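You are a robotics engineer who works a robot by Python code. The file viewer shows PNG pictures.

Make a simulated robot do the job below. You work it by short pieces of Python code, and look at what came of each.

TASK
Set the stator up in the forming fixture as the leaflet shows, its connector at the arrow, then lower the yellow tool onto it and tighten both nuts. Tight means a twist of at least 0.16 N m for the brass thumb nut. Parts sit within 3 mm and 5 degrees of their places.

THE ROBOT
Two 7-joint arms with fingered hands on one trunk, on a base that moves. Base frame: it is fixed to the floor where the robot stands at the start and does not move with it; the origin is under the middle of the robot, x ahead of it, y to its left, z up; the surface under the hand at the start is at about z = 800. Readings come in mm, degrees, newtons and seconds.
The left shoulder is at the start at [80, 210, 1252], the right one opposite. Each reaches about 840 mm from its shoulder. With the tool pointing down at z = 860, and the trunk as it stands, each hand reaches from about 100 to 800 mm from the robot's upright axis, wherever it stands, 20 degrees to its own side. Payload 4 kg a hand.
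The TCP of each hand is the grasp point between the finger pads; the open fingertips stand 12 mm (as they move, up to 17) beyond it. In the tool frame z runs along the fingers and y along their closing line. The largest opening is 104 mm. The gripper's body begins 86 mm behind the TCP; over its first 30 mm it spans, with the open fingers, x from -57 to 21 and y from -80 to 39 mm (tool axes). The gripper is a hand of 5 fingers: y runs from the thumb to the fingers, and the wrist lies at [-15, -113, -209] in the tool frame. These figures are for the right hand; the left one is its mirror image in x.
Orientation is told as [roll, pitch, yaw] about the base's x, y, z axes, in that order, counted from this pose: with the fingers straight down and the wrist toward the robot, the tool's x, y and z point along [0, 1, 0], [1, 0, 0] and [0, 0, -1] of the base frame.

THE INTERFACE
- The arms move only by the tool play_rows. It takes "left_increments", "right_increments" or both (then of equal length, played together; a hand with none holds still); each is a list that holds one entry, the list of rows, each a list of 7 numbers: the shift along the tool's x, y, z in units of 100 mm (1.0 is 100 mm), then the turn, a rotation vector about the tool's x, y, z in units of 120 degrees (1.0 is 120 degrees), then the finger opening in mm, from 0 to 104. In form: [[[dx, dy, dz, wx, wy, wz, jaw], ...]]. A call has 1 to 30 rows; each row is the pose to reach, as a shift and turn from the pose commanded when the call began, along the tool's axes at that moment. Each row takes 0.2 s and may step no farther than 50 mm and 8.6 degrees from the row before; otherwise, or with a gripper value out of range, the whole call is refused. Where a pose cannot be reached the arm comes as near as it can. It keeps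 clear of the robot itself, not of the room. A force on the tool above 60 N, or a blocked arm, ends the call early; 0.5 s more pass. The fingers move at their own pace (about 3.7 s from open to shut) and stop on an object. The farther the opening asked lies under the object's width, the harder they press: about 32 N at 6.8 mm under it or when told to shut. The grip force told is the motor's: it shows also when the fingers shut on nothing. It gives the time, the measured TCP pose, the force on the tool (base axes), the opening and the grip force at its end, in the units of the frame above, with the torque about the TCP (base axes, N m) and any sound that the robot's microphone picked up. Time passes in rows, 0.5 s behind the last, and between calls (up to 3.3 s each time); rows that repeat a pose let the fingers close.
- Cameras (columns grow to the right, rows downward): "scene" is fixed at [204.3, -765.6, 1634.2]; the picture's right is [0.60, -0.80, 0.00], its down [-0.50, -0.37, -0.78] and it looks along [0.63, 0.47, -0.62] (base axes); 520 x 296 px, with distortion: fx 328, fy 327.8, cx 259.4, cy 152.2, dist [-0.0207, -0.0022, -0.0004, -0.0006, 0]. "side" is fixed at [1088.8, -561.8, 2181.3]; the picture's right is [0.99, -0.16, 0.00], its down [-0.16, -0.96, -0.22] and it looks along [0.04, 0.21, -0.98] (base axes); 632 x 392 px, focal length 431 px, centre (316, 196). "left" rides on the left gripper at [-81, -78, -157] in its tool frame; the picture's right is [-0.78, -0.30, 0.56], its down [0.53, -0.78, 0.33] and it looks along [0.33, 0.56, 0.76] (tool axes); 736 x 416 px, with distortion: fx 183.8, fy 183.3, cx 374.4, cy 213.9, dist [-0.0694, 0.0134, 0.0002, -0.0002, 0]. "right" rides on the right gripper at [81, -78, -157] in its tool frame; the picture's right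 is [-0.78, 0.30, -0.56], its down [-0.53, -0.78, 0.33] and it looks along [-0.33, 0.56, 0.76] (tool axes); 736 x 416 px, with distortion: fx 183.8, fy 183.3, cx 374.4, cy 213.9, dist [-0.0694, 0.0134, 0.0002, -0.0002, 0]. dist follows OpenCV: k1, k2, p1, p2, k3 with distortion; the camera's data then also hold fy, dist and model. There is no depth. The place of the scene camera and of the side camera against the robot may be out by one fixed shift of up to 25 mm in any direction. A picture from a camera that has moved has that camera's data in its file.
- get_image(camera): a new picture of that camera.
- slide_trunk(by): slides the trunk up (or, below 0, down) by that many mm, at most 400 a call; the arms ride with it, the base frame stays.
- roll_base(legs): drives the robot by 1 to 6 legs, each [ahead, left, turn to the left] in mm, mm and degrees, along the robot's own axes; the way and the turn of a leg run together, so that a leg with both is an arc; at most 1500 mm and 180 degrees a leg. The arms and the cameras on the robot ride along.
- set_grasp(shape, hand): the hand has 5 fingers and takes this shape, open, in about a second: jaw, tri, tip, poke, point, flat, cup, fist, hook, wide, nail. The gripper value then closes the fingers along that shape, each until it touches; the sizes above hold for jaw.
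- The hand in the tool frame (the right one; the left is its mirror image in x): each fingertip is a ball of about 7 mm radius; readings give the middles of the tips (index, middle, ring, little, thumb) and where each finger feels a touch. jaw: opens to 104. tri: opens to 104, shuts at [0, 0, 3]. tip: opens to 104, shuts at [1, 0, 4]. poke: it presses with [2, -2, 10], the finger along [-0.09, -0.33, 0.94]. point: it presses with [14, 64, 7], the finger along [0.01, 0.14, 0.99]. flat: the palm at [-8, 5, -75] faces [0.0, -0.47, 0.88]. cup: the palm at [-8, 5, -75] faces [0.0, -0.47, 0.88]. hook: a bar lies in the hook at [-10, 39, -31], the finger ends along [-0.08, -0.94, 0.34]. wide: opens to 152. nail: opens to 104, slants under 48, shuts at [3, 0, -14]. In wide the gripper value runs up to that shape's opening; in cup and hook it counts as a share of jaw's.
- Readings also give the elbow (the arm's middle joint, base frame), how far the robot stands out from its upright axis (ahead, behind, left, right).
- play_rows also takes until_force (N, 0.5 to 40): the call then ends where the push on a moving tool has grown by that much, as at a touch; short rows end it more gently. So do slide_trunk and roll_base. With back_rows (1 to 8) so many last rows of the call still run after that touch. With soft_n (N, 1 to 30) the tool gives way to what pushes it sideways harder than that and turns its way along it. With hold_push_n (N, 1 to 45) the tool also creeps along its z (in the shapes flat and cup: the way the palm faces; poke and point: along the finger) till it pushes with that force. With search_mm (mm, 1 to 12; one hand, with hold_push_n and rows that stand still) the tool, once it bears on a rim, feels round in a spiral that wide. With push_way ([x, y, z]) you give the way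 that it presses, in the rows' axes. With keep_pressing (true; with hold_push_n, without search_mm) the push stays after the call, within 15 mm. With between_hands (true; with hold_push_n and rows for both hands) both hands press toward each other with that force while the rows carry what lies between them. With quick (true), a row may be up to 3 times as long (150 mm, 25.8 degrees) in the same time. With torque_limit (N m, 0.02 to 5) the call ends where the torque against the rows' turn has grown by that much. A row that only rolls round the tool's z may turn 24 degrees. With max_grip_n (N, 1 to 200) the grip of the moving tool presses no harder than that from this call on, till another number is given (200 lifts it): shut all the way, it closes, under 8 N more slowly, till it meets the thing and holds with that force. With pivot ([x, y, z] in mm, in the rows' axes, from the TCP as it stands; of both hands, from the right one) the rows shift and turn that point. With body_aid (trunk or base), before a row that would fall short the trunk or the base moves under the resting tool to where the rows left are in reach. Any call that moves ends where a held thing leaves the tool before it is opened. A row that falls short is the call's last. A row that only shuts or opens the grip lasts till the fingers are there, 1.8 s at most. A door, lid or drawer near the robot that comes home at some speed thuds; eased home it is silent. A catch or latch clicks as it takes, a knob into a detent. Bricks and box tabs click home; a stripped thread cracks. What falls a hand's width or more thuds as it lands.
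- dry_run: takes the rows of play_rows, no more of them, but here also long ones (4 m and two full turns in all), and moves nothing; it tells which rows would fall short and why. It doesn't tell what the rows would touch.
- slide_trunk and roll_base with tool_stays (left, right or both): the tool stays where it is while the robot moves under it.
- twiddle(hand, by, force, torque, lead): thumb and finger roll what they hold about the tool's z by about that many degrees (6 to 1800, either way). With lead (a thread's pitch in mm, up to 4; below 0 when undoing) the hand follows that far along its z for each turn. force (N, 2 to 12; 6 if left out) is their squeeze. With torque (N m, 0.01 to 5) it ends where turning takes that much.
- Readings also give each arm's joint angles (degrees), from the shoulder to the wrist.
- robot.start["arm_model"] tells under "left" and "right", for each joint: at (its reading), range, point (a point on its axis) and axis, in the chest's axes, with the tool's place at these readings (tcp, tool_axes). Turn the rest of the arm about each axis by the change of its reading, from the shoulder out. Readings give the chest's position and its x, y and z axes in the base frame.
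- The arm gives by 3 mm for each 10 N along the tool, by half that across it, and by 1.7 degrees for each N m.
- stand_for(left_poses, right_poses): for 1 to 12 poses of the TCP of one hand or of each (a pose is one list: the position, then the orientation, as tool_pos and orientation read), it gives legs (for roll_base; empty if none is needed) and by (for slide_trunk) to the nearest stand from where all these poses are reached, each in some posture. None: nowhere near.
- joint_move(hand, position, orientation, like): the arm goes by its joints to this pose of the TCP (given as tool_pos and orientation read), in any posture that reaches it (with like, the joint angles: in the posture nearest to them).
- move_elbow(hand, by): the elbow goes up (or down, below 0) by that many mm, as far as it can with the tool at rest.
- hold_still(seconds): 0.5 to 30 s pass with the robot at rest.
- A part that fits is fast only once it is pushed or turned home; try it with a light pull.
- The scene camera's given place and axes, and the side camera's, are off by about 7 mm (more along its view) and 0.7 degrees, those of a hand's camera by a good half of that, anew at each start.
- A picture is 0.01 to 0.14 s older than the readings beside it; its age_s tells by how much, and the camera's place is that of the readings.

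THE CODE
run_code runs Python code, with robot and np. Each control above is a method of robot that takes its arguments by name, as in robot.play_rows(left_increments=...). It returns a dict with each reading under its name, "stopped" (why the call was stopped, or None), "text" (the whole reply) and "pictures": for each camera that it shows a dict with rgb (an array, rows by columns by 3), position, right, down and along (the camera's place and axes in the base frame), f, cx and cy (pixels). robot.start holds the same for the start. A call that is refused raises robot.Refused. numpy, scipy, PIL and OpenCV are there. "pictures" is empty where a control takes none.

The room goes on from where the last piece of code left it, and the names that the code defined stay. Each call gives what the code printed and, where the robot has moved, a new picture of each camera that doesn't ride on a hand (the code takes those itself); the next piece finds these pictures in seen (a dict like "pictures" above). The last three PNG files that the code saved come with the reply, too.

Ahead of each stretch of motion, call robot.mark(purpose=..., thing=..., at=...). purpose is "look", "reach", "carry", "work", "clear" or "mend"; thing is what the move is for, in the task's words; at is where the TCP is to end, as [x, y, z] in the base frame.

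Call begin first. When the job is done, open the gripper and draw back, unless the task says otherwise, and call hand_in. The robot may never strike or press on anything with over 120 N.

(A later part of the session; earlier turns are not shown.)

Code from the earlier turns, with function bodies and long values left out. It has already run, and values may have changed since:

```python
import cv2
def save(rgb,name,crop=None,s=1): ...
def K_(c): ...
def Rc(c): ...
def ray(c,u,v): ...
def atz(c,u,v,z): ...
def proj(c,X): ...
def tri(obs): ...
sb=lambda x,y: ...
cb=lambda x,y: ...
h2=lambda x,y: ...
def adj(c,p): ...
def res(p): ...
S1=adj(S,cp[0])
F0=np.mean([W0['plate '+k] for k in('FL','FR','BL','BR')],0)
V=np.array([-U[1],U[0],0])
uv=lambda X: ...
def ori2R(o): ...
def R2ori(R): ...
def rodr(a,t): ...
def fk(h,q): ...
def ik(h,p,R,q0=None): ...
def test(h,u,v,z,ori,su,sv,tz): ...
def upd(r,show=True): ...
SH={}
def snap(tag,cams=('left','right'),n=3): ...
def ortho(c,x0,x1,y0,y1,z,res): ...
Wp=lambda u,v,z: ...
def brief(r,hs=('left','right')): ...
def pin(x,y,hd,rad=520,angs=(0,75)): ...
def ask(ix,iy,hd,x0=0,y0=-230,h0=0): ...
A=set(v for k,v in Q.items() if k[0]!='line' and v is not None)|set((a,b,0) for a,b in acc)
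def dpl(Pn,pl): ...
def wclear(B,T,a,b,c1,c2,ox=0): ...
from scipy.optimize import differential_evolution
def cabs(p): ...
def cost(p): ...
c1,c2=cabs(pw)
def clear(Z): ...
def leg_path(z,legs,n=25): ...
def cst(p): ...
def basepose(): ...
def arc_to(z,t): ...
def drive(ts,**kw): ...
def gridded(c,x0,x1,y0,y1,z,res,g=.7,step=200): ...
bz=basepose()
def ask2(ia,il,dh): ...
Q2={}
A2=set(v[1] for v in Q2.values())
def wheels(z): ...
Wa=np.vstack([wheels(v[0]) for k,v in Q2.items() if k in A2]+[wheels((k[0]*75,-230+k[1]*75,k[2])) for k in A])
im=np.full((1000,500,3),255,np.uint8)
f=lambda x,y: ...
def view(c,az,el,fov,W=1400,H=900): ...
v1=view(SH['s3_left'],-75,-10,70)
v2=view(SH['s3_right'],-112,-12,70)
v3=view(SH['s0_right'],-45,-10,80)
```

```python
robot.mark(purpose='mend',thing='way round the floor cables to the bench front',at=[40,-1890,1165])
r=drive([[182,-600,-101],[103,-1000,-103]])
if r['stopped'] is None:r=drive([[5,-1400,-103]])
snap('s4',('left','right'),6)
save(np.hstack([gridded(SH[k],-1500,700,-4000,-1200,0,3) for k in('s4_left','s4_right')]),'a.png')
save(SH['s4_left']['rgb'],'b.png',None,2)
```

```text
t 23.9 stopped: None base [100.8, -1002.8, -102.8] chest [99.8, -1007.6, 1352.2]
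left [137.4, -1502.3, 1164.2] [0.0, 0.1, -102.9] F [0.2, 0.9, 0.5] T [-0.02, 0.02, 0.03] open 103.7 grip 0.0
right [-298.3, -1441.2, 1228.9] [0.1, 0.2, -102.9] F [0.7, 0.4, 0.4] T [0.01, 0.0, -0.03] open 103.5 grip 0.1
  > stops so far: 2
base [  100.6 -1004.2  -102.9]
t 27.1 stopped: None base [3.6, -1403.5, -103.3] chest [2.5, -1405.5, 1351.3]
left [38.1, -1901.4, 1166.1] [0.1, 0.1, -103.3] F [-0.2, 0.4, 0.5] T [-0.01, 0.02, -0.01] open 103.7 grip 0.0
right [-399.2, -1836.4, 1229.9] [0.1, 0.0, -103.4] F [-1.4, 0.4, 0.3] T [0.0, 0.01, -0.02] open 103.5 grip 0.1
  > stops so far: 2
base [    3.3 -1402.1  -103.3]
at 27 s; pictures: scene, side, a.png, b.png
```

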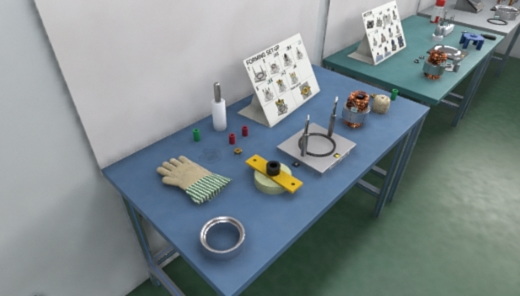

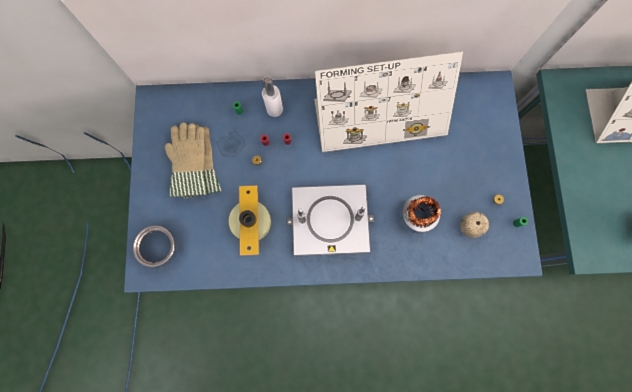

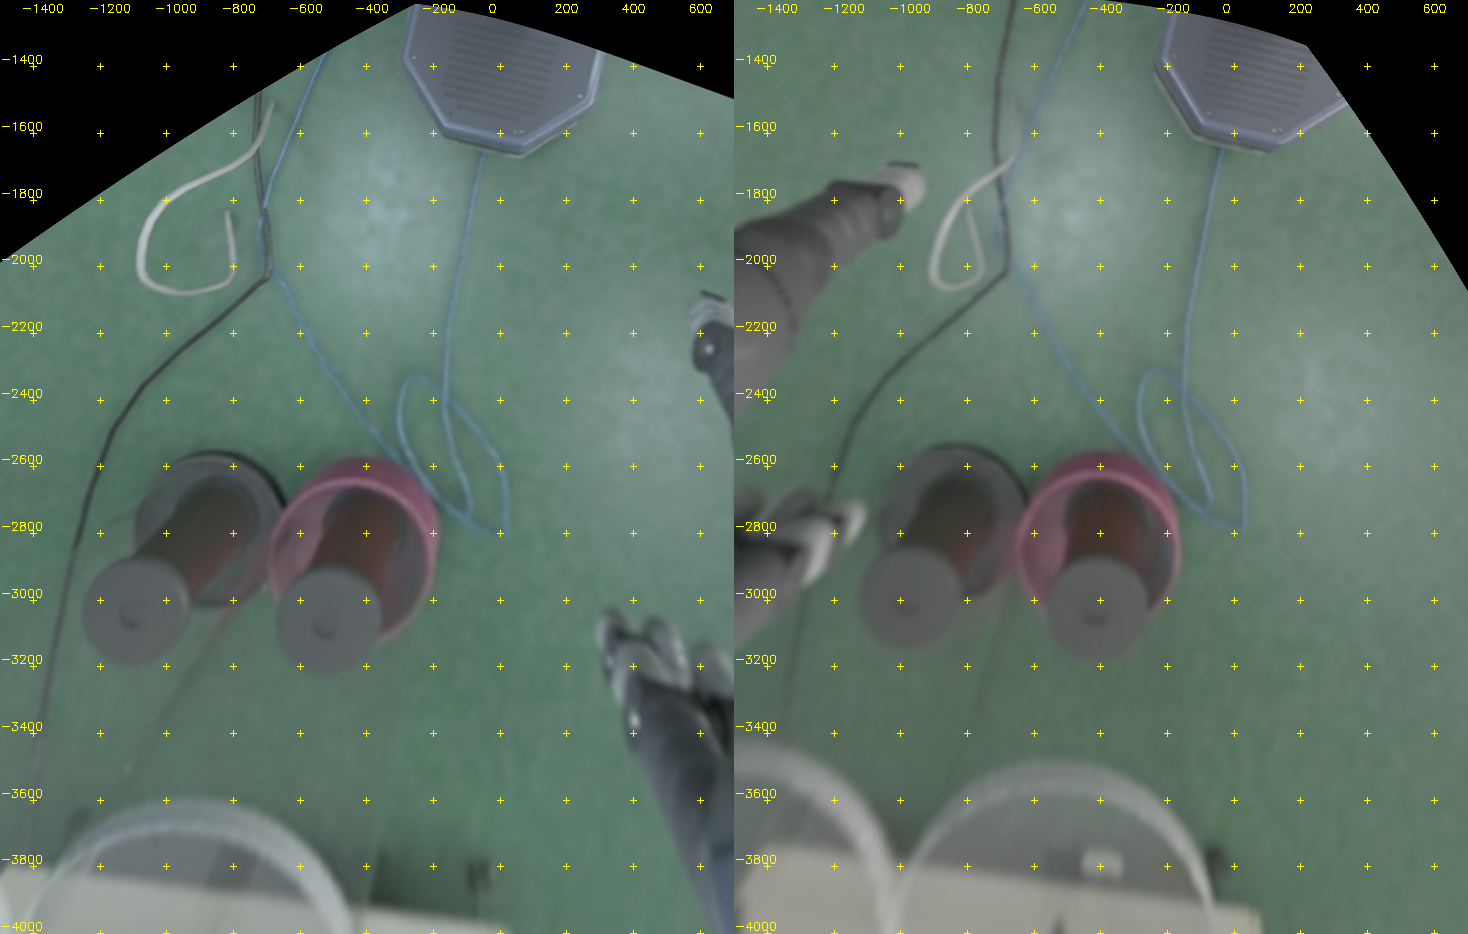

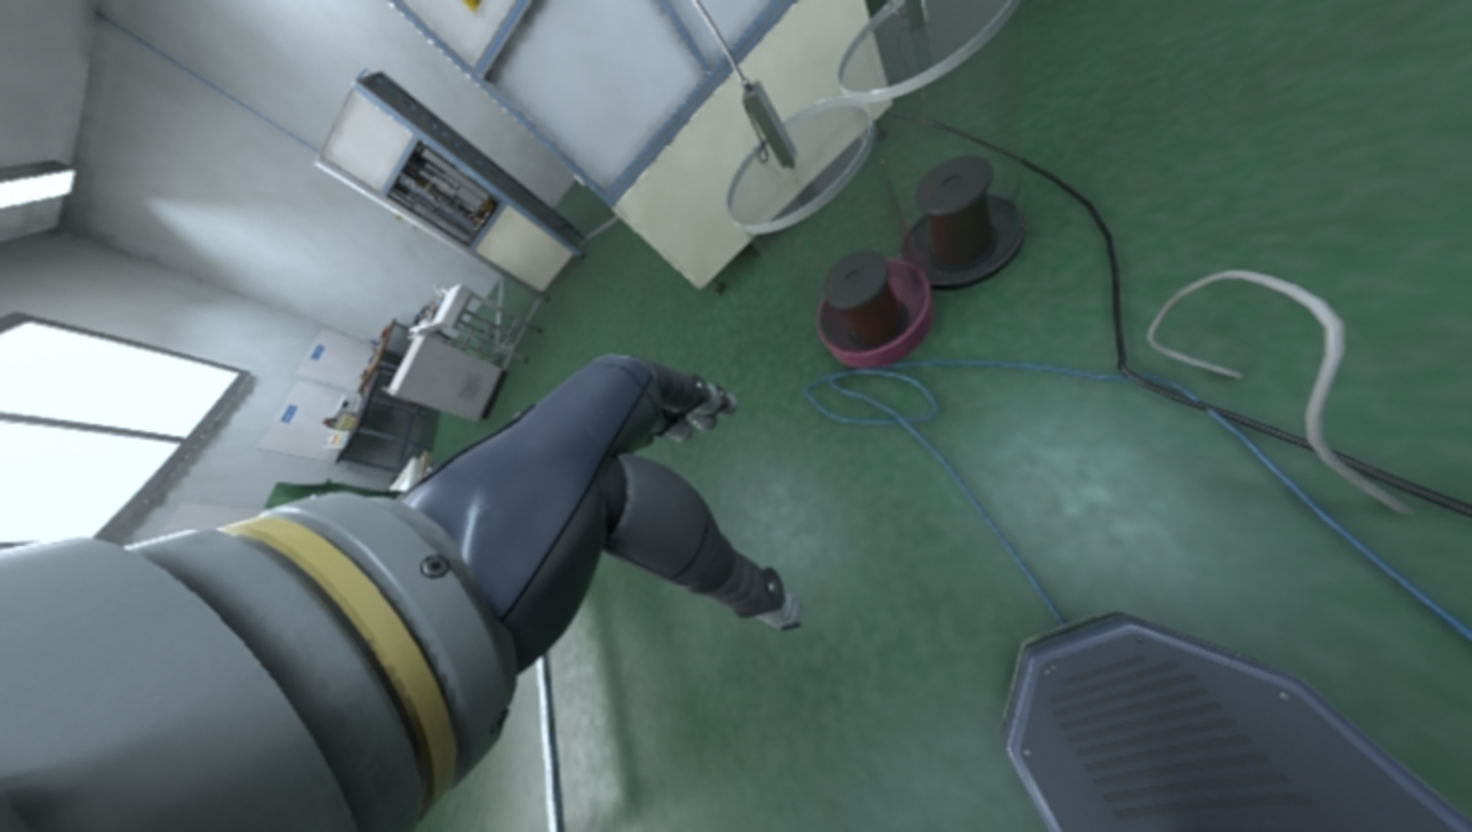

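```python
snap('s4',('side','scene'),12)
bz=basepose();Q3={}
for dh in(0,15,-15,30):
    for ia in range(0,16):
        for il in range(-3,6):Q3[(ia,il,dh)]=ask2(ia,il,dh)
A3=set(v[1] for v in Q3.values())
for ia in range(0,16):print('%2d'%ia,' |'.join(''.join(' .' if (ia,il,dh) in A3 else ' #' for il in range(-3,6)) for dh in(0,15,-15,30)))
Wb=np.vstack([wheels(v[0]) for k,v in Q3.items() if k in A3])
im=gridded(SH['s4_left'],-1000,700,-3100,-1200,0,2);f=lambda x,y:(int((x+1000)/2),int((-1200-y)/2))
for w in Wb:cv2.circle(im,f(*w),2,(255,0,0),-1)
save(im,'a.png')
```

```text
0  . # . . . # . . . | # # # . # # . . . | # # # . # # . . . | # . # . # # # . .
 1  . # . . . # . . . | # # # . # # . . . | # # # . # # . . . | # . # . # # # . .
 2  . # . . . # . . . | # # # . # # . . . | # # # . # # . . . | # . # . # # # . .
 3  . # . . . # . . . | . # # . # # . . . | # # # . # # . . . | # . # . # # # . .
 4  . # . . . # . . . | . # # . # # . . . | # # # . # # . . . | # . # . # # # . .
 5  . # . . . # . . . | . # # . # # . . . | # # # . # # . . . | # # # . # # # . .
 6  . # . . . # . . . | . # # . # # . . . | . # # . # # # . . | # # # . # # # . .
 7  . # . . . # . . . | . # # . # # . . . | . # # . # # # . . | # # # . # . # . .
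 8  . # . . . # . . . | . # # . # # # . . | . # # . # # # . . | # # # . # . # . .
 9  . # # . . # . . . | . # # . . # # . . | . # # . # # # . . | # # # . # . # . .
10  # # # # # # # . . | # # # # # # # . . | # # # # # # # . . | # # # # # . # . .
11  # # # # # # # . . | # # # # # # # . . | # # # # # # # . . | # # # # # # # . .
12  # # # # # # # # . | # # # # # # # # . | # # # # # # # # . | # # # # # # # # .
13  # # # # # # # # # | # # # # # # # # # | # # # # # # # # # | # # # # # # # # #
14  # # # # # # # # # | # # # # # # # # # | # # # # # # # # # | # # # # # # # # #
15  # # # # # # # # # | # # # # # # # # # | # # # # # # # # # | # # # # # # # # #
at 27 s; pictures: scene, side, a.png
```

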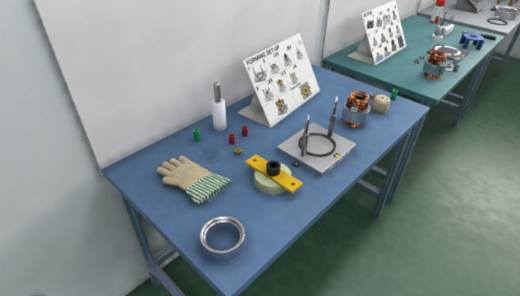

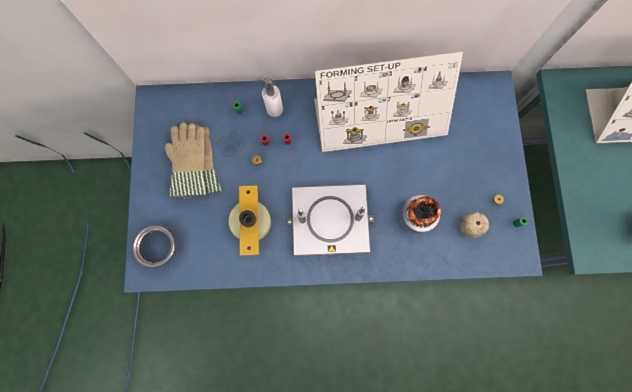

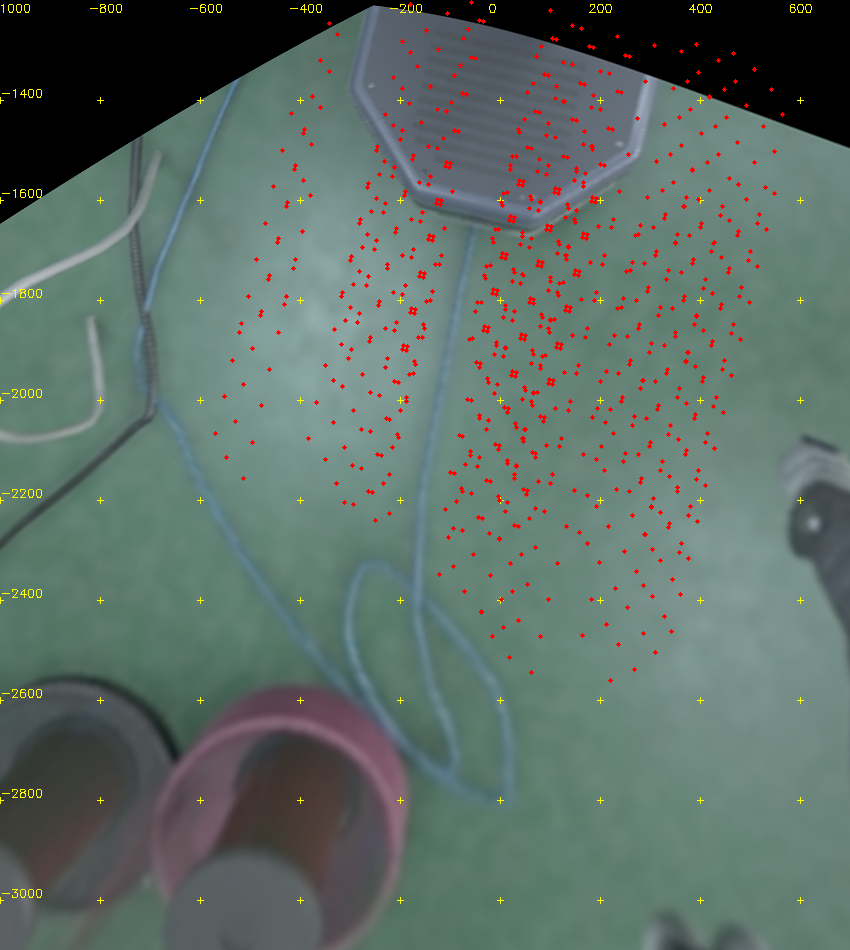

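```python
robot.mark(purpose='mend',thing='way over the flat hose to the bench front',at=[390,-1985,1165])
r=brief(robot.roll_base(legs=[[0,360,0]]));print(basepose())
```

```text
t 31.8 stopped: stopped in leg 1: the robot was blocked (the scanner: something stands in the base's way); the commanded pose is now the measured one base [90.8, -1428.2, -103.3] chest [90.0, -1428.4, 1351.7]
left [124.1, -1922.6, 1164.9] [0.1, 0.1, -103.3] F [0.6, -0.4, -0.5] T [-0.03, -0.01, 0.02] open 103.7 grip 0.1
right [-313.3, -1858.9, 1227.9] [0.1, 0.1, -103.4] F [0.8, -0.5, 0.7] T [-0.02, 0.02, 0.01] open 103.5 grip 0.1
  > stops so far: 3
  > stopped in leg 1: the robot was blocked (the scanner: something stands in the base's way); the commanded pose is now the measured one
[   90.8 -1425.   -103.3]
at 32 s; pictures: scene, side
```

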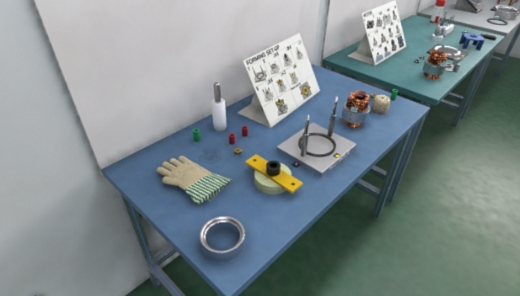

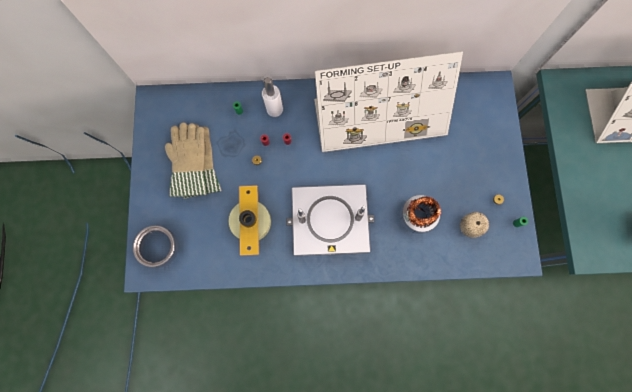

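```python
robot.mark(purpose='mend',thing='way round the floor cables to the bench front',at=[240,-1090,1165])
r=drive([[55,-1200,-103],[130,-880,-102]])
if r['stopped'] is None:r=drive([[183,-600,-101]])
bz=basepose();Q4={}
for dh in(0,15,-15,30,-30):
    for ia in range(-10,0):
        for il in range(-16,-1):Q4[(ia,il,dh)]=ask2(ia,il,dh)
A4=set(v[1] for v in Q4.values())
for ia in range(-10,0):print('%3d'%ia,' |'.join(''.join(' .' if (ia,il,dh) in A4 else ' #' for il in range(-16,-1)) for dh in(0,15,-15,30,-30)))
Wc=np.vstack([wheels(v[0]) for k,v in Q4.items() if k in A4]+[Wa])
Sx=dict(S1);Sx['rgb']=SH['s4_side']['rgb']
im=gridded(Sx,-1200,600,-800,500,0,1.5);f=lambda x,y:(int((x+1200)/1.5),int((500-y)/1.5))
for w in Wc:cv2.circle(im,f(*w),2,(255,0,0),-1)
for k,v in Q4.items():
    if k in A4:cv2.circle(im,f(*v[0][:2]),4,(0,255,255),1)
save(im,'a.png')
```

```text
t 35.9 stopped: None base [129.6, -881.4, -101.9] chest [130.2, -882.2, 1352.0]
left [176.3, -1378.9, 1164.6] [0.2, 0.1, -101.9] F [-0.1, -0.1, -0.5] T [-0.02, -0.02, 0.02] open 103.7 grip 0.0
right [-260.5, -1323.8, 1228.7] [0.1, 0.1, -102.0] F [-0.7, 0.7, -0.8] T [0.04, 0.03, 0.02] open 103.5 grip 0.0
  > stops so far: 3
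base [ 130.9 -878.8 -101.8]
t 38.5 stopped: None base [180.0, -600.2, -100.7] chest [179.6, -604.0, 1352.2]
left [233.9, -1096.6, 1163.2] [0.1, 0.1, -100.9] F [1.3, -0.1, 0.3] T [-0.02, 0.05, -0.01] open 103.7 grip 0.2
right [-202.2, -1051.3, 1229.2] [0.1, 0.0, -101.0] F [-0.2, 0.3, 0.1] T [0.03, -0.01, 0.0] open 103.5 grip 0.0
  > stops so far: 3
base [ 180.3 -600.6 -100.9]
-10  # # # # # # # # # # # # # # # | # # # # # # # # # # # # # # # | # # # # # # # # # # # # # # # | # # # # # # # # # # # # # # # | # # # # # # # # # # # # # # #
 -9  # # # # # # # # # # # # # # # | # # # # # # # # # # # # # # # | # # # # # # # # # # # # # # # | # # # # # # # # # # # # # # # | # # # # # # # # # # # # # # #
 -8  # # # # # # # # # # # # # # # | # # # # # # # # # # # # # # # | # # # # # # # # # # # # # # # | # # # # # # # # # # # # # # # | # # # # # # # # # # # # # # #
 -7  # # # . # # # . # . # . . . # | # # # . # # # . # . # . . # . | # # # . # # # . . # . # . . # | # # # . # # # # . # . . . # . | # # # . # # # . . # . # . . .
 -6  . . . . # # # # # # # . . . # | . . . . # # # # # . # . . # # | . . . . . # # # # # # # . # # | . . . . # # # # # # . . # # . | . . . . . # # # # # . # . # .
 -5  . . . . # # # # # # # . . . # | . . . . # # # # # # # . . # # | . . . . # # # # # # # # . # # | . . . . # # # # # # . . # # . | . . . . # # # # # # . # . # #
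 -4  . . . . # # # # # # # . . # # | . . . . # # # # # # # # . # # | . . . . # # # # # # # . . # # | . . . . # # # # # # # # # # # | . . . . # # # # # # # # . # #
 -3  . . . # # # # # # # # . . # # | . . . # # # # # # # # # . # # | . . . # # # # # # # # . . # # | . . . # # # # # # # # # # # # | . . . # # # # # # # # # . # #
 -2  . . . # # # # # # # # . . # # | . . . # # # # # # # # # # # # | . . . # # # # # # # # . . # # | . . . # # # # # # # # # # # # | . . . # # # # # # # # # . # #
 -1  . . . # # # # # # # # . . # # | . . . # # # # # # # # # # # # | . . . # # # # # # # # . . # # | . . . # # # # # # # # # # # # | . . . # # # # # # # # . . # #
at 38 s; pictures: scene, side, a.png
```

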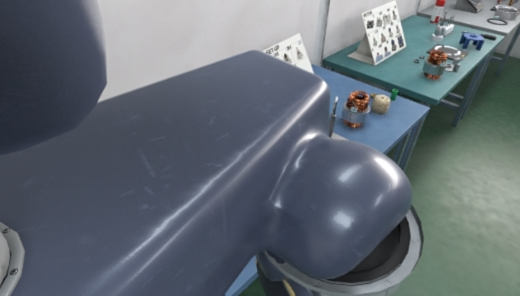

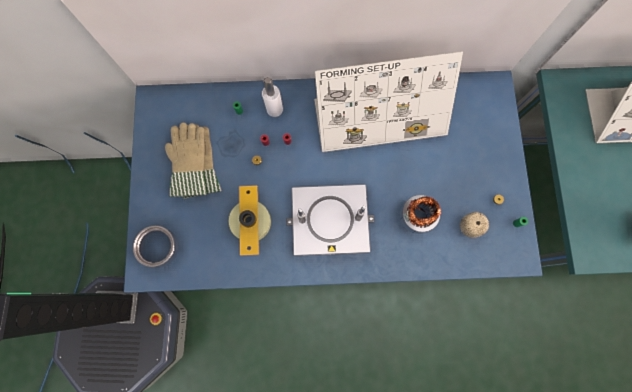

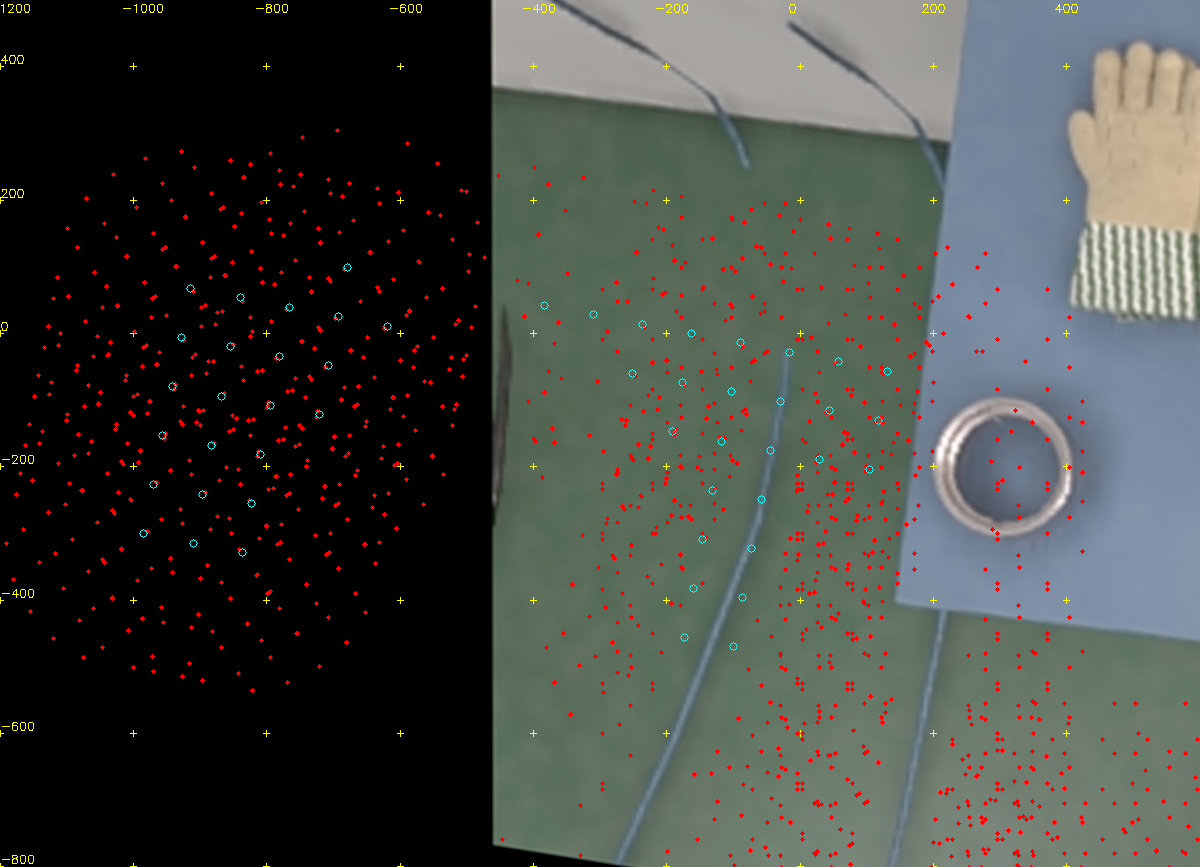

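```python
r=drive([[200,-285,-97]])
DATA=[(v[0],k in A4) for k,v in Q4.items() if k[0]>=-8 and k[0]<=-4]
def scan(xr,yr,dhs=(0,15,-15,30,-30,60,-60)):
    global bz
    bz=basepose();h=np.radians(bz[2]);q={}
    for ia in range(-16,17):
        for il in range(-16,17):
            x=bz[0]+75*(ia*np.cos(h)-il*np.sin(h));y=bz[1]+75*(ia*np.sin(h)+il*np.cos(h))
            if xr[0]<=x<=xr[1] and yr[0]<=y<=yr[1]:
                for dh in dhs:q[(ia,il,dh)]=ask2(ia,il,dh)
    a=set(v[1] for v in q.values());out=[(v[0],k in a) for k,v in q.items()]
    for c in sorted(set(k[:2] for k in q)):
        ok=[round(bz[2]+dh) for dh in sorted(dhs) if c+(dh,) in a]
        print(np.round(q[c+(dhs[0],)][0][:2]),ok)
    return out
DATA+=scan((-760,-200),(-90,130))
```

```text
t 41.2 stopped: None base [201.8, -280.9, -97.0] chest [201.1, -285.6, 1350.9]
left [288.4, -774.3, 1165.1] [0.1, 0.1, -97.2] F [-0.3, 0.8, 0.4] T [-0.02, 0.02, -0.01] open 103.7 grip 0.2
right [-152.1, -756.1, 1228.7] [0.1, 0.1, -97.1] F [0.7, -0.6, 0.4] T [0.01, -0.02, -0.03] open 103.5 grip 0.0
  > stops so far: 3
base [ 201.5 -282.1  -97.1]
[-654.  127.] []
[-580.  118.] []
[-505.  109.] []
[-431.   99.] []
[-357.   90.] []
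[-282.   81.] []
[-208.   71.] []
[-738.   62.] [-157, -127, -112, -97, -82, -67, -37]
[-664.   53.] [-127, -112, -97, -82, -37]
[-589.   44.] [-157, -127, -112, -67, -37]
[-515.   34.] []
[-440.   25.] []
[-366.   16.] []
[-291.    6.] [-157, -127, -67, -37]
[-217.   -3.] [-112, -97]
[-747.  -12.] [-157, -127, -112, -97, -82, -67, -37]
[-673.  -22.] [-127, -112, -97, -82, -37]
[-598.  -31.] []
[-524.  -40.] []
[-450.  -50.] []
[-375.  -59.] []
[-301.  -68.] []
[-226.  -77.] []
[-757.  -87.] [-157, -127, -112, -97, -82, -67, -37]
at 41 s; pictures: scene, side
```

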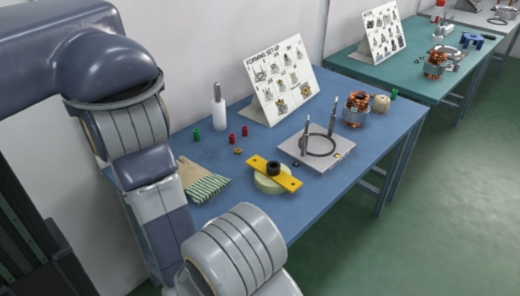

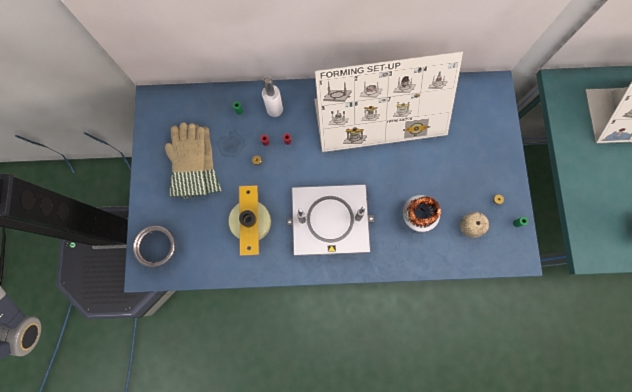

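```python
def stand_on_grid(P0,near,hd):
    h=np.radians(hd);a=np.array([np.cos(h),np.sin(h)]);l=np.array([-a[1],a[0]]);d=np.array(near)-P0
    return list(P0+75*round(d@a/75)*a+75*round(d@l/75)*l)+[hd]
t=stand_on_grid(np.array([-470,44.]),[185,-190],-97.1);print(t)
r=drive([t])
DATA+=scan((-720,-230),(-10,105),(0,15,-15,30,-30))
```

```text
[np.float64(181.28383656163106), np.float64(-188.28078748265574), -97.1]
t 42.9 stopped: None base [182.2, -187.2, -97.1] chest [182.1, -190.9, 1351.7]
left [269.8, -680.6, 1165.2] [0.1, 0.1, -97.2] F [-0.4, 0.2, -0.5] T [0.01, -0.01, -0.02] open 103.7 grip 0.0
right [-169.5, -664.3, 1229.1] [0.1, 0.1, -97.1] F [-0.8, -0.8, 0.1] T [0.01, 0.02, -0.01] open 103.5 grip 0.1
  > stops so far: 3
base [ 182.5 -187.4  -97. ]
[-311.  100.] []
[-236.   91.] []
[-692.   72.] [-127, -112, -97, -82, -67]
[-618.   63.] [-127, -112]
[-543.   53.] []
[-469.   44.] []
[-395.   35.] []
[-320.   26.] [-127, -112, -67]
[-246.   17.] [-97, -82]
[-701.   -3.] [-127, -112, -97, -82, -67]
at 43 s; pictures: scene, side
```

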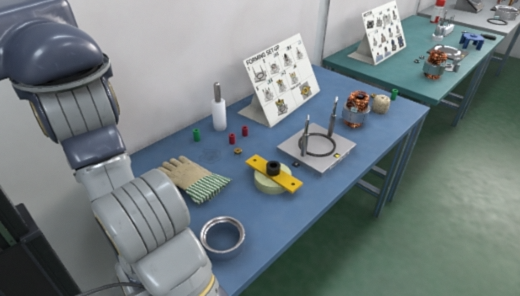

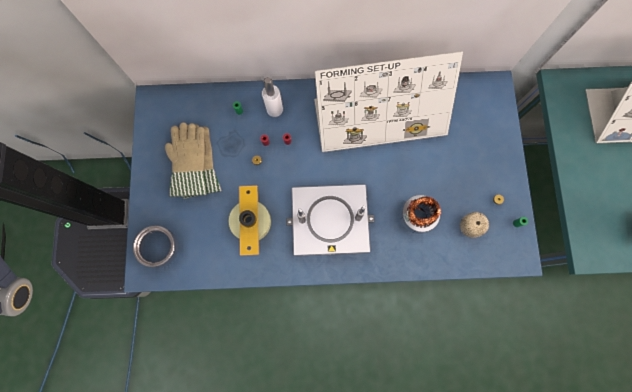

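```python
def prep():
    global DZ,DL,DW,keep
    DZ=np.array([d[0] for d in DATA]);DL=np.array([d[1] for d in DATA])
    keep=(DZ[:,0]<-200)&(DZ[:,0]>-800)
    DZ=DZ[keep];DL=DL[keep];DW=np.array([wheels(z) for z in DZ])
prep()
def mclear(p,Z,W):
    xs,ys,xn,yn,xb,yb,rb,xm,ym,vw,y1=p
    B=Z[:,:2];w=W.reshape(-1,2)
    blk=np.array([[xb,yb],[xb-8,-120],[xs,ys],[-520,-520],[-640,-1100]])
    dw=np.minimum(np.minimum(dpl(w,blk),dpl(w,np.array([[xm,ym],[xn,yn]])))-rb,dpl(w,np.vstack([[[-28,y1]],c1[1:]]))-46).reshape(-1,4).min(1)
    return np.c_[dw,dpl(B,blk[2:])-272,np.linalg.norm(B-[xn,yn],axis=1)-272,vw-(B-F0[:2])@V[:2]]
def cost(p):
    d=mclear(p,DZ,DW).min(1);return np.sum(np.logaddexp(0,-np.where(DL,d,-d)/2))
bd=[(-520,-420),(-300,-150),(-600,-420),(270,380),(-480,-410),(-120,60),(45,90),(-600,-420),(200,340),(214,244),(-160,-60)]
sol=[]
for sd in range(4):
    s=differential_evolution(cost,bd,seed=sd,maxiter=150,popsize=10,tol=1e-3);p=s.x;sol.append(p)
    d=mclear(p,DZ,DW).min(1);print(p,round(s.fun,1),'wrong',((d>0)!=DL).sum(),'gap',np.hypot(p[0]-p[2],p[1]-p[3])-544)
for z,l,e in zip(DZ,DL,mclear(p,DZ,DW)):
    if (e.min()>0)!=l:print(z,l,e)
```

```text
[-463.4 -224.9 -475.7  305.2 -449.2  -41.1   45.  -432.2  326.9  215.8  -95.1] 10.3 wrong 1 gap -13.79773476965704
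[-463.4 -224.8 -475.5  305.2 -449.2  -41.2   45.  -481.4  338.7  215.7  -94.7] 10.3 wrong 2 gap -13.789780295543665
[-463.5 -224.9 -475.6  305.3 -449.2  -41.2   45.  -481.   329.4  215.8  -94.8] 10.3 wrong 2 gap -13.69800162347849
[-463.4 -224.9 -475.4  305.3 -449.2  -41.3   45.  -462.6  291.8  215.8  -94.8] 10.3 wrong 2 gap -13.71670212198785
[-236.5   13.9  -85.9] True [ -0.   57.4 104.8  32.2]
[-250.6  -59.8  -85.9] True [ -1.1  -2.6 156.7 107. ]
at 43 s; pictures: none, as the robot has not moved
```

```python
rng=np.random.default_rng(0)
def post(N=3000000):
    prep();wc=mclear(sol[0],DZ,DW)[:,0];cells={}
    for z,l,w in zip(DZ,DL,wc):
        c=cells.setdefault((round(z[0],1),round(z[1],1)),[False,False]);c[0]|=bool(l);c[1]|=bool(w>35)
    Pp=np.c_[rng.uniform(-480,-435,N),rng.uniform(-260,-190,N),rng.uniform(-600,-430,N),rng.uniform(270,350,N)]
    for (x,y),(ok,wf) in cells.items():
        if (np.array([x,y])-F0[:2])@V[:2]>214 or x>-280:continue
        d=np.minimum(np.hypot(Pp[:,0]-x,Pp[:,1]-y),np.hypot(Pp[:,2]-x,Pp[:,3]-y))-272
        if ok:Pp=Pp[d>-1.5]
        elif wf and y>-40:Pp=Pp[d<1.5]
    g=np.hypot(Pp[:,0]-Pp[:,2],Pp[:,1]-Pp[:,3])-544
    print(len(Pp),'gap pct',np.percentile(g,[0,5,50,95,100]),'P(open)',(g>0).mean(),Pp.mean(0),Pp.std(0))
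    return Pp,g
Pp,g=post()
op=Pp[g>0];print('neck if open',(op[:,:2]+op[:,2:]).mean(0)/2,((op[:,:2]+op[:,2:])/2).std(0))
best=[]
for x in range(-600,-380,5):
    for y in range(25,70,2):
        fr=np.minimum(np.hypot(Pp[:,0]-x,Pp[:,1]-y),np.hypot(Pp[:,2]-x,Pp[:,3]-y))>272
        best.append((fr[g>0].mean()-fr[g<=0].mean(),x,y,fr[g>0].mean(),fr[g<=0].mean()))
print(np.round(sorted(best)[-6:],2).tolist())
for px in[(730,430),(620,475),(625,490),(770,492),(900,500),(1020,530)]:print(atz(v1,*px,0))
for px in[(185,510),(270,522),(315,703),(693,660),(740,660),(805,417),(1085,560)]:print('v2',atz(v2,*px,0))
v4=view(SH['s4_left'],-80,-12,40,1400,800);save(255*(v4['rgb']/255)**.75,'a.png')
v5=view(SH['s4_right'],-115,-25,60,1400,800);save(255*(v5['rgb']/255)**.6,'b.png')
```

```text
35563 gap pct [-31.8 -19.4  -5.6   7.9  32.6] P(open) 0.27911031127857605 [-454.6 -224.5 -484.   312.8] [ 9.4  3.7 17.5  8.1]
neck if open [-474.8   48.4] [9.9 3.9]
[[0.72, -430.0, 51.0, 0.82, 0.1], [0.72, -415.0, 55.0, 0.86, 0.14], [0.72, -425.0, 53.0, 0.84, 0.12], [0.72, -410.0, 55.0, 0.9, 0.18], [0.73, -415.0, 53.0, 0.92, 0.19], [0.73, -420.0, 53.0, 0.89, 0.16]]
[ 2149.2 -8971.2     0. ]
[ 2408.9 -6883.6     0. ]
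[ 2221.7 -6447.7     0. ]
[ 1341.4 -6623.8     0. ]
[  554.1 -6606.3     0. ]
[ -101.2 -6052.1     0. ]
v2 [  527.1 -6364.     -0. ]
v2 [  113.9 -5955.4     0. ]
v2 [  -43.7 -3757.7    -0. ]
v2 [-1226.7 -3621.1     0. ]
v2 [-1372.8 -3562.1     0. ]
v2 [-3754.5 -7603.      0. ]
v2 [-3214.3 -3964.      0. ]
at 43 s; pictures: a.png, b.png
```

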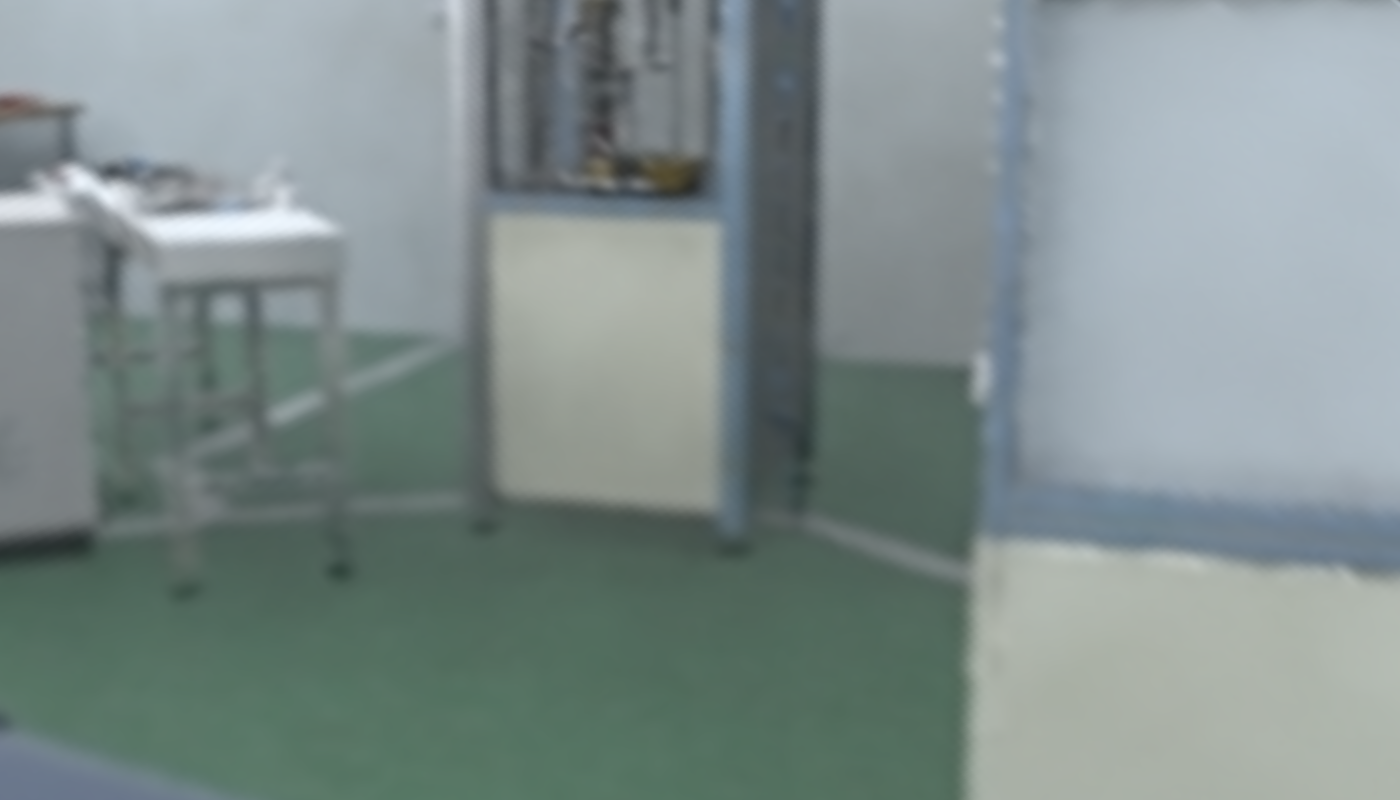

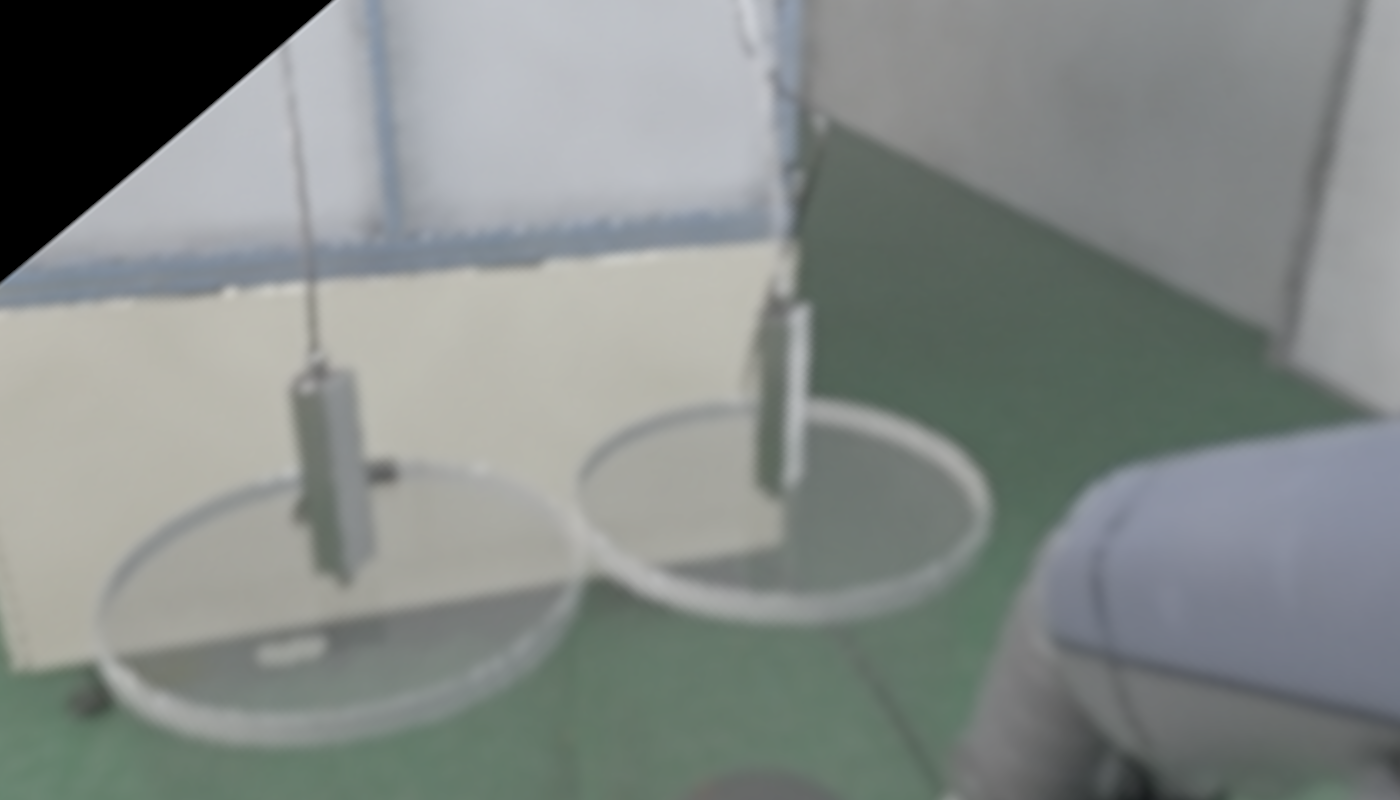

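```python
t=stand_on_grid(np.array([-417,53.]),[190,-140],-87);print(t,clear(np.array([t])))
r=drive([t])
DATA+=scan((-720,-300),(0,100),(0,15,-15,30,-30))
Pp,g=post()
```

```text
[np.float64(193.95331100740668), np.float64(-140.29007157401273), -87] [[ 65.  129.4  58.9  88.5 269. ]]
t 44.6 stopped: None base [194.1, -143.5, -87.2] chest [192.8, -145.0, 1351.4]
left [369.0, -610.5, 1163.8] [0.1, 0.1, -86.8] F [-0.2, -0.5, 0.4] T [0.0, -0.01, 0.02] open 103.7 grip 0.0
right [-68.8, -672.4, 1229.0] [0.1, 0.1, -86.9] F [0.6, -0.2, -0.6] T [0.02, -0.02, 0.01] open 103.5 grip 0.0
  > stops so far: 3
base [ 192.6 -141.5  -86.8]
[-718.   33.] [-117, -102, -87, -72, -57]
[-644.   38.] [-117, -102]
[-569.   42.] [-72, -57]
[-494.   46.] []
[-419.   50.] [-117, -102, -87, -72]
[-344.   54.] [-117, -102, -57]
12979 gap pct [-17.2  -9.6  -1.    6.   33.2] P(open) 0.4123584251483165 [-456.6 -223.4 -494.8  317.8] [ 8.6  3.3 14.3  5.3]
at 45 s; pictures: scene, side
```

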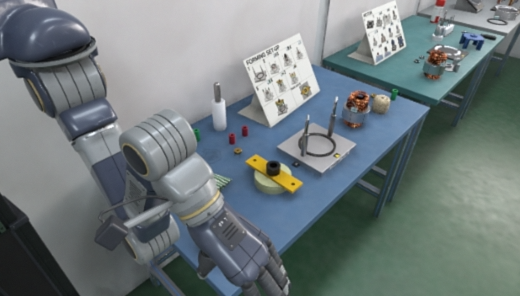

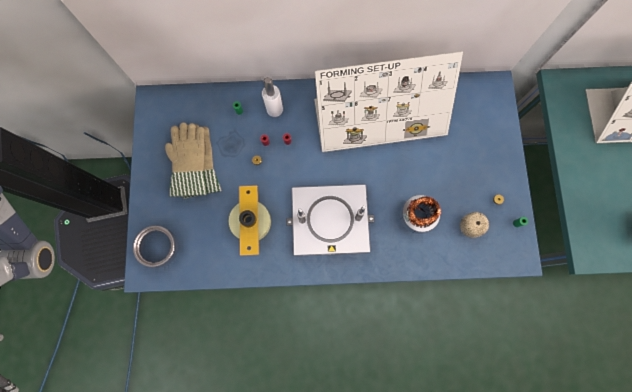

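```python
def best_test(Pp,g):
    Pq=Pp[:4000];o=g[:4000]>2;best=(9,)
    for hd in(-80,-83,-86,-89,-92):
        l=np.array([-np.sin(np.radians(hd)),np.cos(np.radians(hd))])
        for x in range(-515,-440,5):
            for y in np.arange(34,62,1.5):
                code=0
                for k in(-1,0,1):
                    q=np.array([x,y])+75*k*l+rng.normal(0,1,(len(Pq),2))
                    code=code*2+(np.minimum(np.linalg.norm(Pq[:,:2]-q,axis=1),np.linalg.norm(Pq[:,2:]-q,axis=1))>272)
                n=np.bincount(code,minlength=8);m=np.bincount(code,o,minlength=8);p=np.clip(m/np.maximum(n,1),1e-6,1-1e-6)
                H=-(n*(p*np.log(p)+(1-p)*np.log(1-p))).sum()/len(Pq)
                if H<best[0]:best=(H,x,y,hd)
    return best
robot.mark(purpose='look',thing='passage past the black floor cable',at=[369,-610,1165])
for it in range(2):
    b=best_test(Pp,g);t=stand_on_grid(np.array(b[1:3],float),[190,-140],b[3]);print(b,np.array(t),clear(np.array([t])))
    if clear(np.array([t])).min()<20:break
    r=drive([t])
    DATA+=scan((-640,-340),(0,100),(0,15,-15,30,-30))
    Pp,g=post(8000000)
    if (g>2).mean()<.08:break
```

```text
(np.float64(0.3563414282919966), -470, np.float64(50.5), -80) [ 173.  -140.8  -80. ] [[ 57.5 132.5  79.7  90.1 248. ]]
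t 45.8 stopped: None base [176.9, -141.7, -79.9] chest [175.7, -145.2, 1351.3]
left [404.2, -587.1, 1164.1] [0.0, 0.1, -79.9] F [-0.1, 0.7, 0.1] T [0.01, 0.01, 0.0] open 103.7 grip 0.2
right [-22.1, -699.0, 1228.7] [0.1, 0.1, -79.9] F [0.2, 0.9, 0.7] T [-0.01, 0.0, -0.02] open 103.5 grip 0.1
  > stops so far: 3
base [ 175.1 -141.8  -80. ]
[-629.   97.] []
[-616.   23.] [-110, -50]
[-542.   36.] [-80, -65, -50]
[-468.   49.] []
[-394.   62.] [-110, -95, -80]
15344 gap pct [-11.7  -5.7   0.7   5.6   9.2] P(open) 0.5845933263816475 [-453.1 -224.7 -499.7  317.6] [ 8.2  2.5 10.7  4.2]
(np.float64(0.4657018421463091), -475, np.float64(50.5), -86) [ 214.1 -126.9  -86. ] [[ 85.5 113.6  40.6  75.  289.1]]
t 47.4 stopped: None base [216.9, -130.1, -85.8] chest [216.3, -129.2, 1351.4]
left [397.9, -592.0, 1163.1] [0.1, 0.1, -85.9] F [0.3, -0.2, -0.4] T [-0.02, 0.0, -0.02] open 103.7 grip 0.1
right [-38.0, -660.5, 1228.4] [0.0, 0.1, -85.9] F [0.0, 0.3, 0.3] T [0.01, 0.02, 0.01] open 103.5 grip 0.1
  > stops so far: 3
base [ 216.1 -125.7  -85.9]
[-623.   40.] [-116, -101, -56]
[-548.   45.] [-86, -71, -56]
[-473.   51.] []
[-398.   56.] [-116, -101, -86]
12198 gap pct [-10.4  -4.7   0.7   4.3   6.9] P(open) 0.6003443187407772 [-453.3 -224.6 -499.   317.7] [ 8.2  2.6 10.7  3.2]
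at 47 s; pictures: scene, side
```

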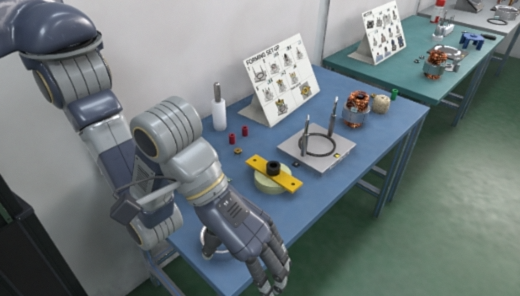

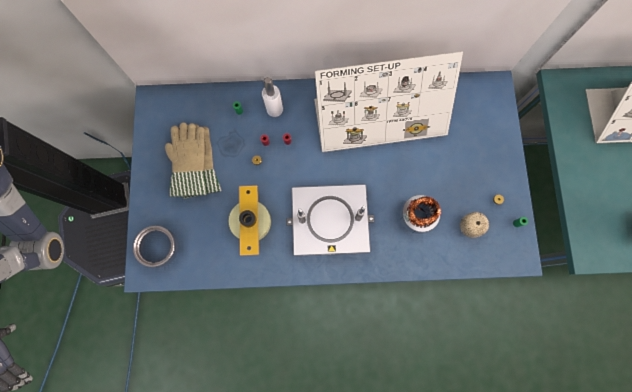

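```python
from scipy.ndimage import map_coordinates
def prof(v,a,b,hw=40):
    a=np.array(a,float);b=np.array(b,float);d=(b-a)/np.linalg.norm(b-a);n=np.array([-d[1],d[0]])
    t=np.linspace(0,1,40)[:,None,None];s=np.arange(-hw,hw+1)[None,:,None];q=a+t*(b-a)+s*n
    pr=np.array([map_coordinates(v['rgb'][...,k],[q[...,1],q[...,0]],order=1).mean(0) for k in range(3)])
    bg=np.array([np.linspace(p[:10].mean(),p[-10:].mean(),len(p)) for p in pr]);rel=(pr[0]/bg[0]-1)
    A_,B_=atz(v,*a,0),atz(v,*b,0);m=(a+b)/2;dist=np.linalg.norm(atz(v,*m,0)-v['position'])
    e=atz(v,*(m+n),0)-atz(v,*m,0);dd=(B_-A_)/np.linalg.norm(B_-A_);flat=abs(np.cross(e,dd)[2])
    print(A_,B_,'sum',round(rel.sum(),2),'as round',round(rel.sum()*dist/v['f'],1),'as flat',round(rel.sum()*flat,1))
prof(v4,(360,506),(450,500));prof(v4,(225,517),(305,510),30);prof(v4,(840,533),(945,570));prof(v4,(360,382),(420,356),28);prof(v4,(275,417),(312,400),28)
prof(v1,(925,506),(1000,527),20);prof(v1,(722,492),(752,491),15)
```

```text
[ 1701.5 -6458.7     0. ] [ 1487.  -6558.4     0. ] sum 5.65 as round 15.1 as flat 57.7
[ 2006.2 -6295.3     0. ] [ 1829.  -6395.8     0. ] sum 4.34 as round 11.5 as flat 43.1
[  433.6 -6421.      0. ] [  159.6 -6150.9     0. ] sum 12.74 as round 31.0 as flat 75.3
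[ 2265.  -8022.9     0. ] [ 2212.8 -8524.4     0. ] sum 8.51 as round 30.9 as flat 73.5
[ 2338.5 -7442.3     0. ] [ 2318.3 -7709.4     0. ] sum 13.76 as round 45.6 as flat 103.2
[  403.9 -6485.5     0. ] [   -1.7 -6090.6     0. ] sum 4.32 as round 24.8 as flat 75.9
[ 1626.5 -6547.4     0. ] [ 1454.3 -6623.3     0. ] sum 2.42 as round 14.9 as flat 68.0
at 47 s; pictures: none, as the robot has not moved
```

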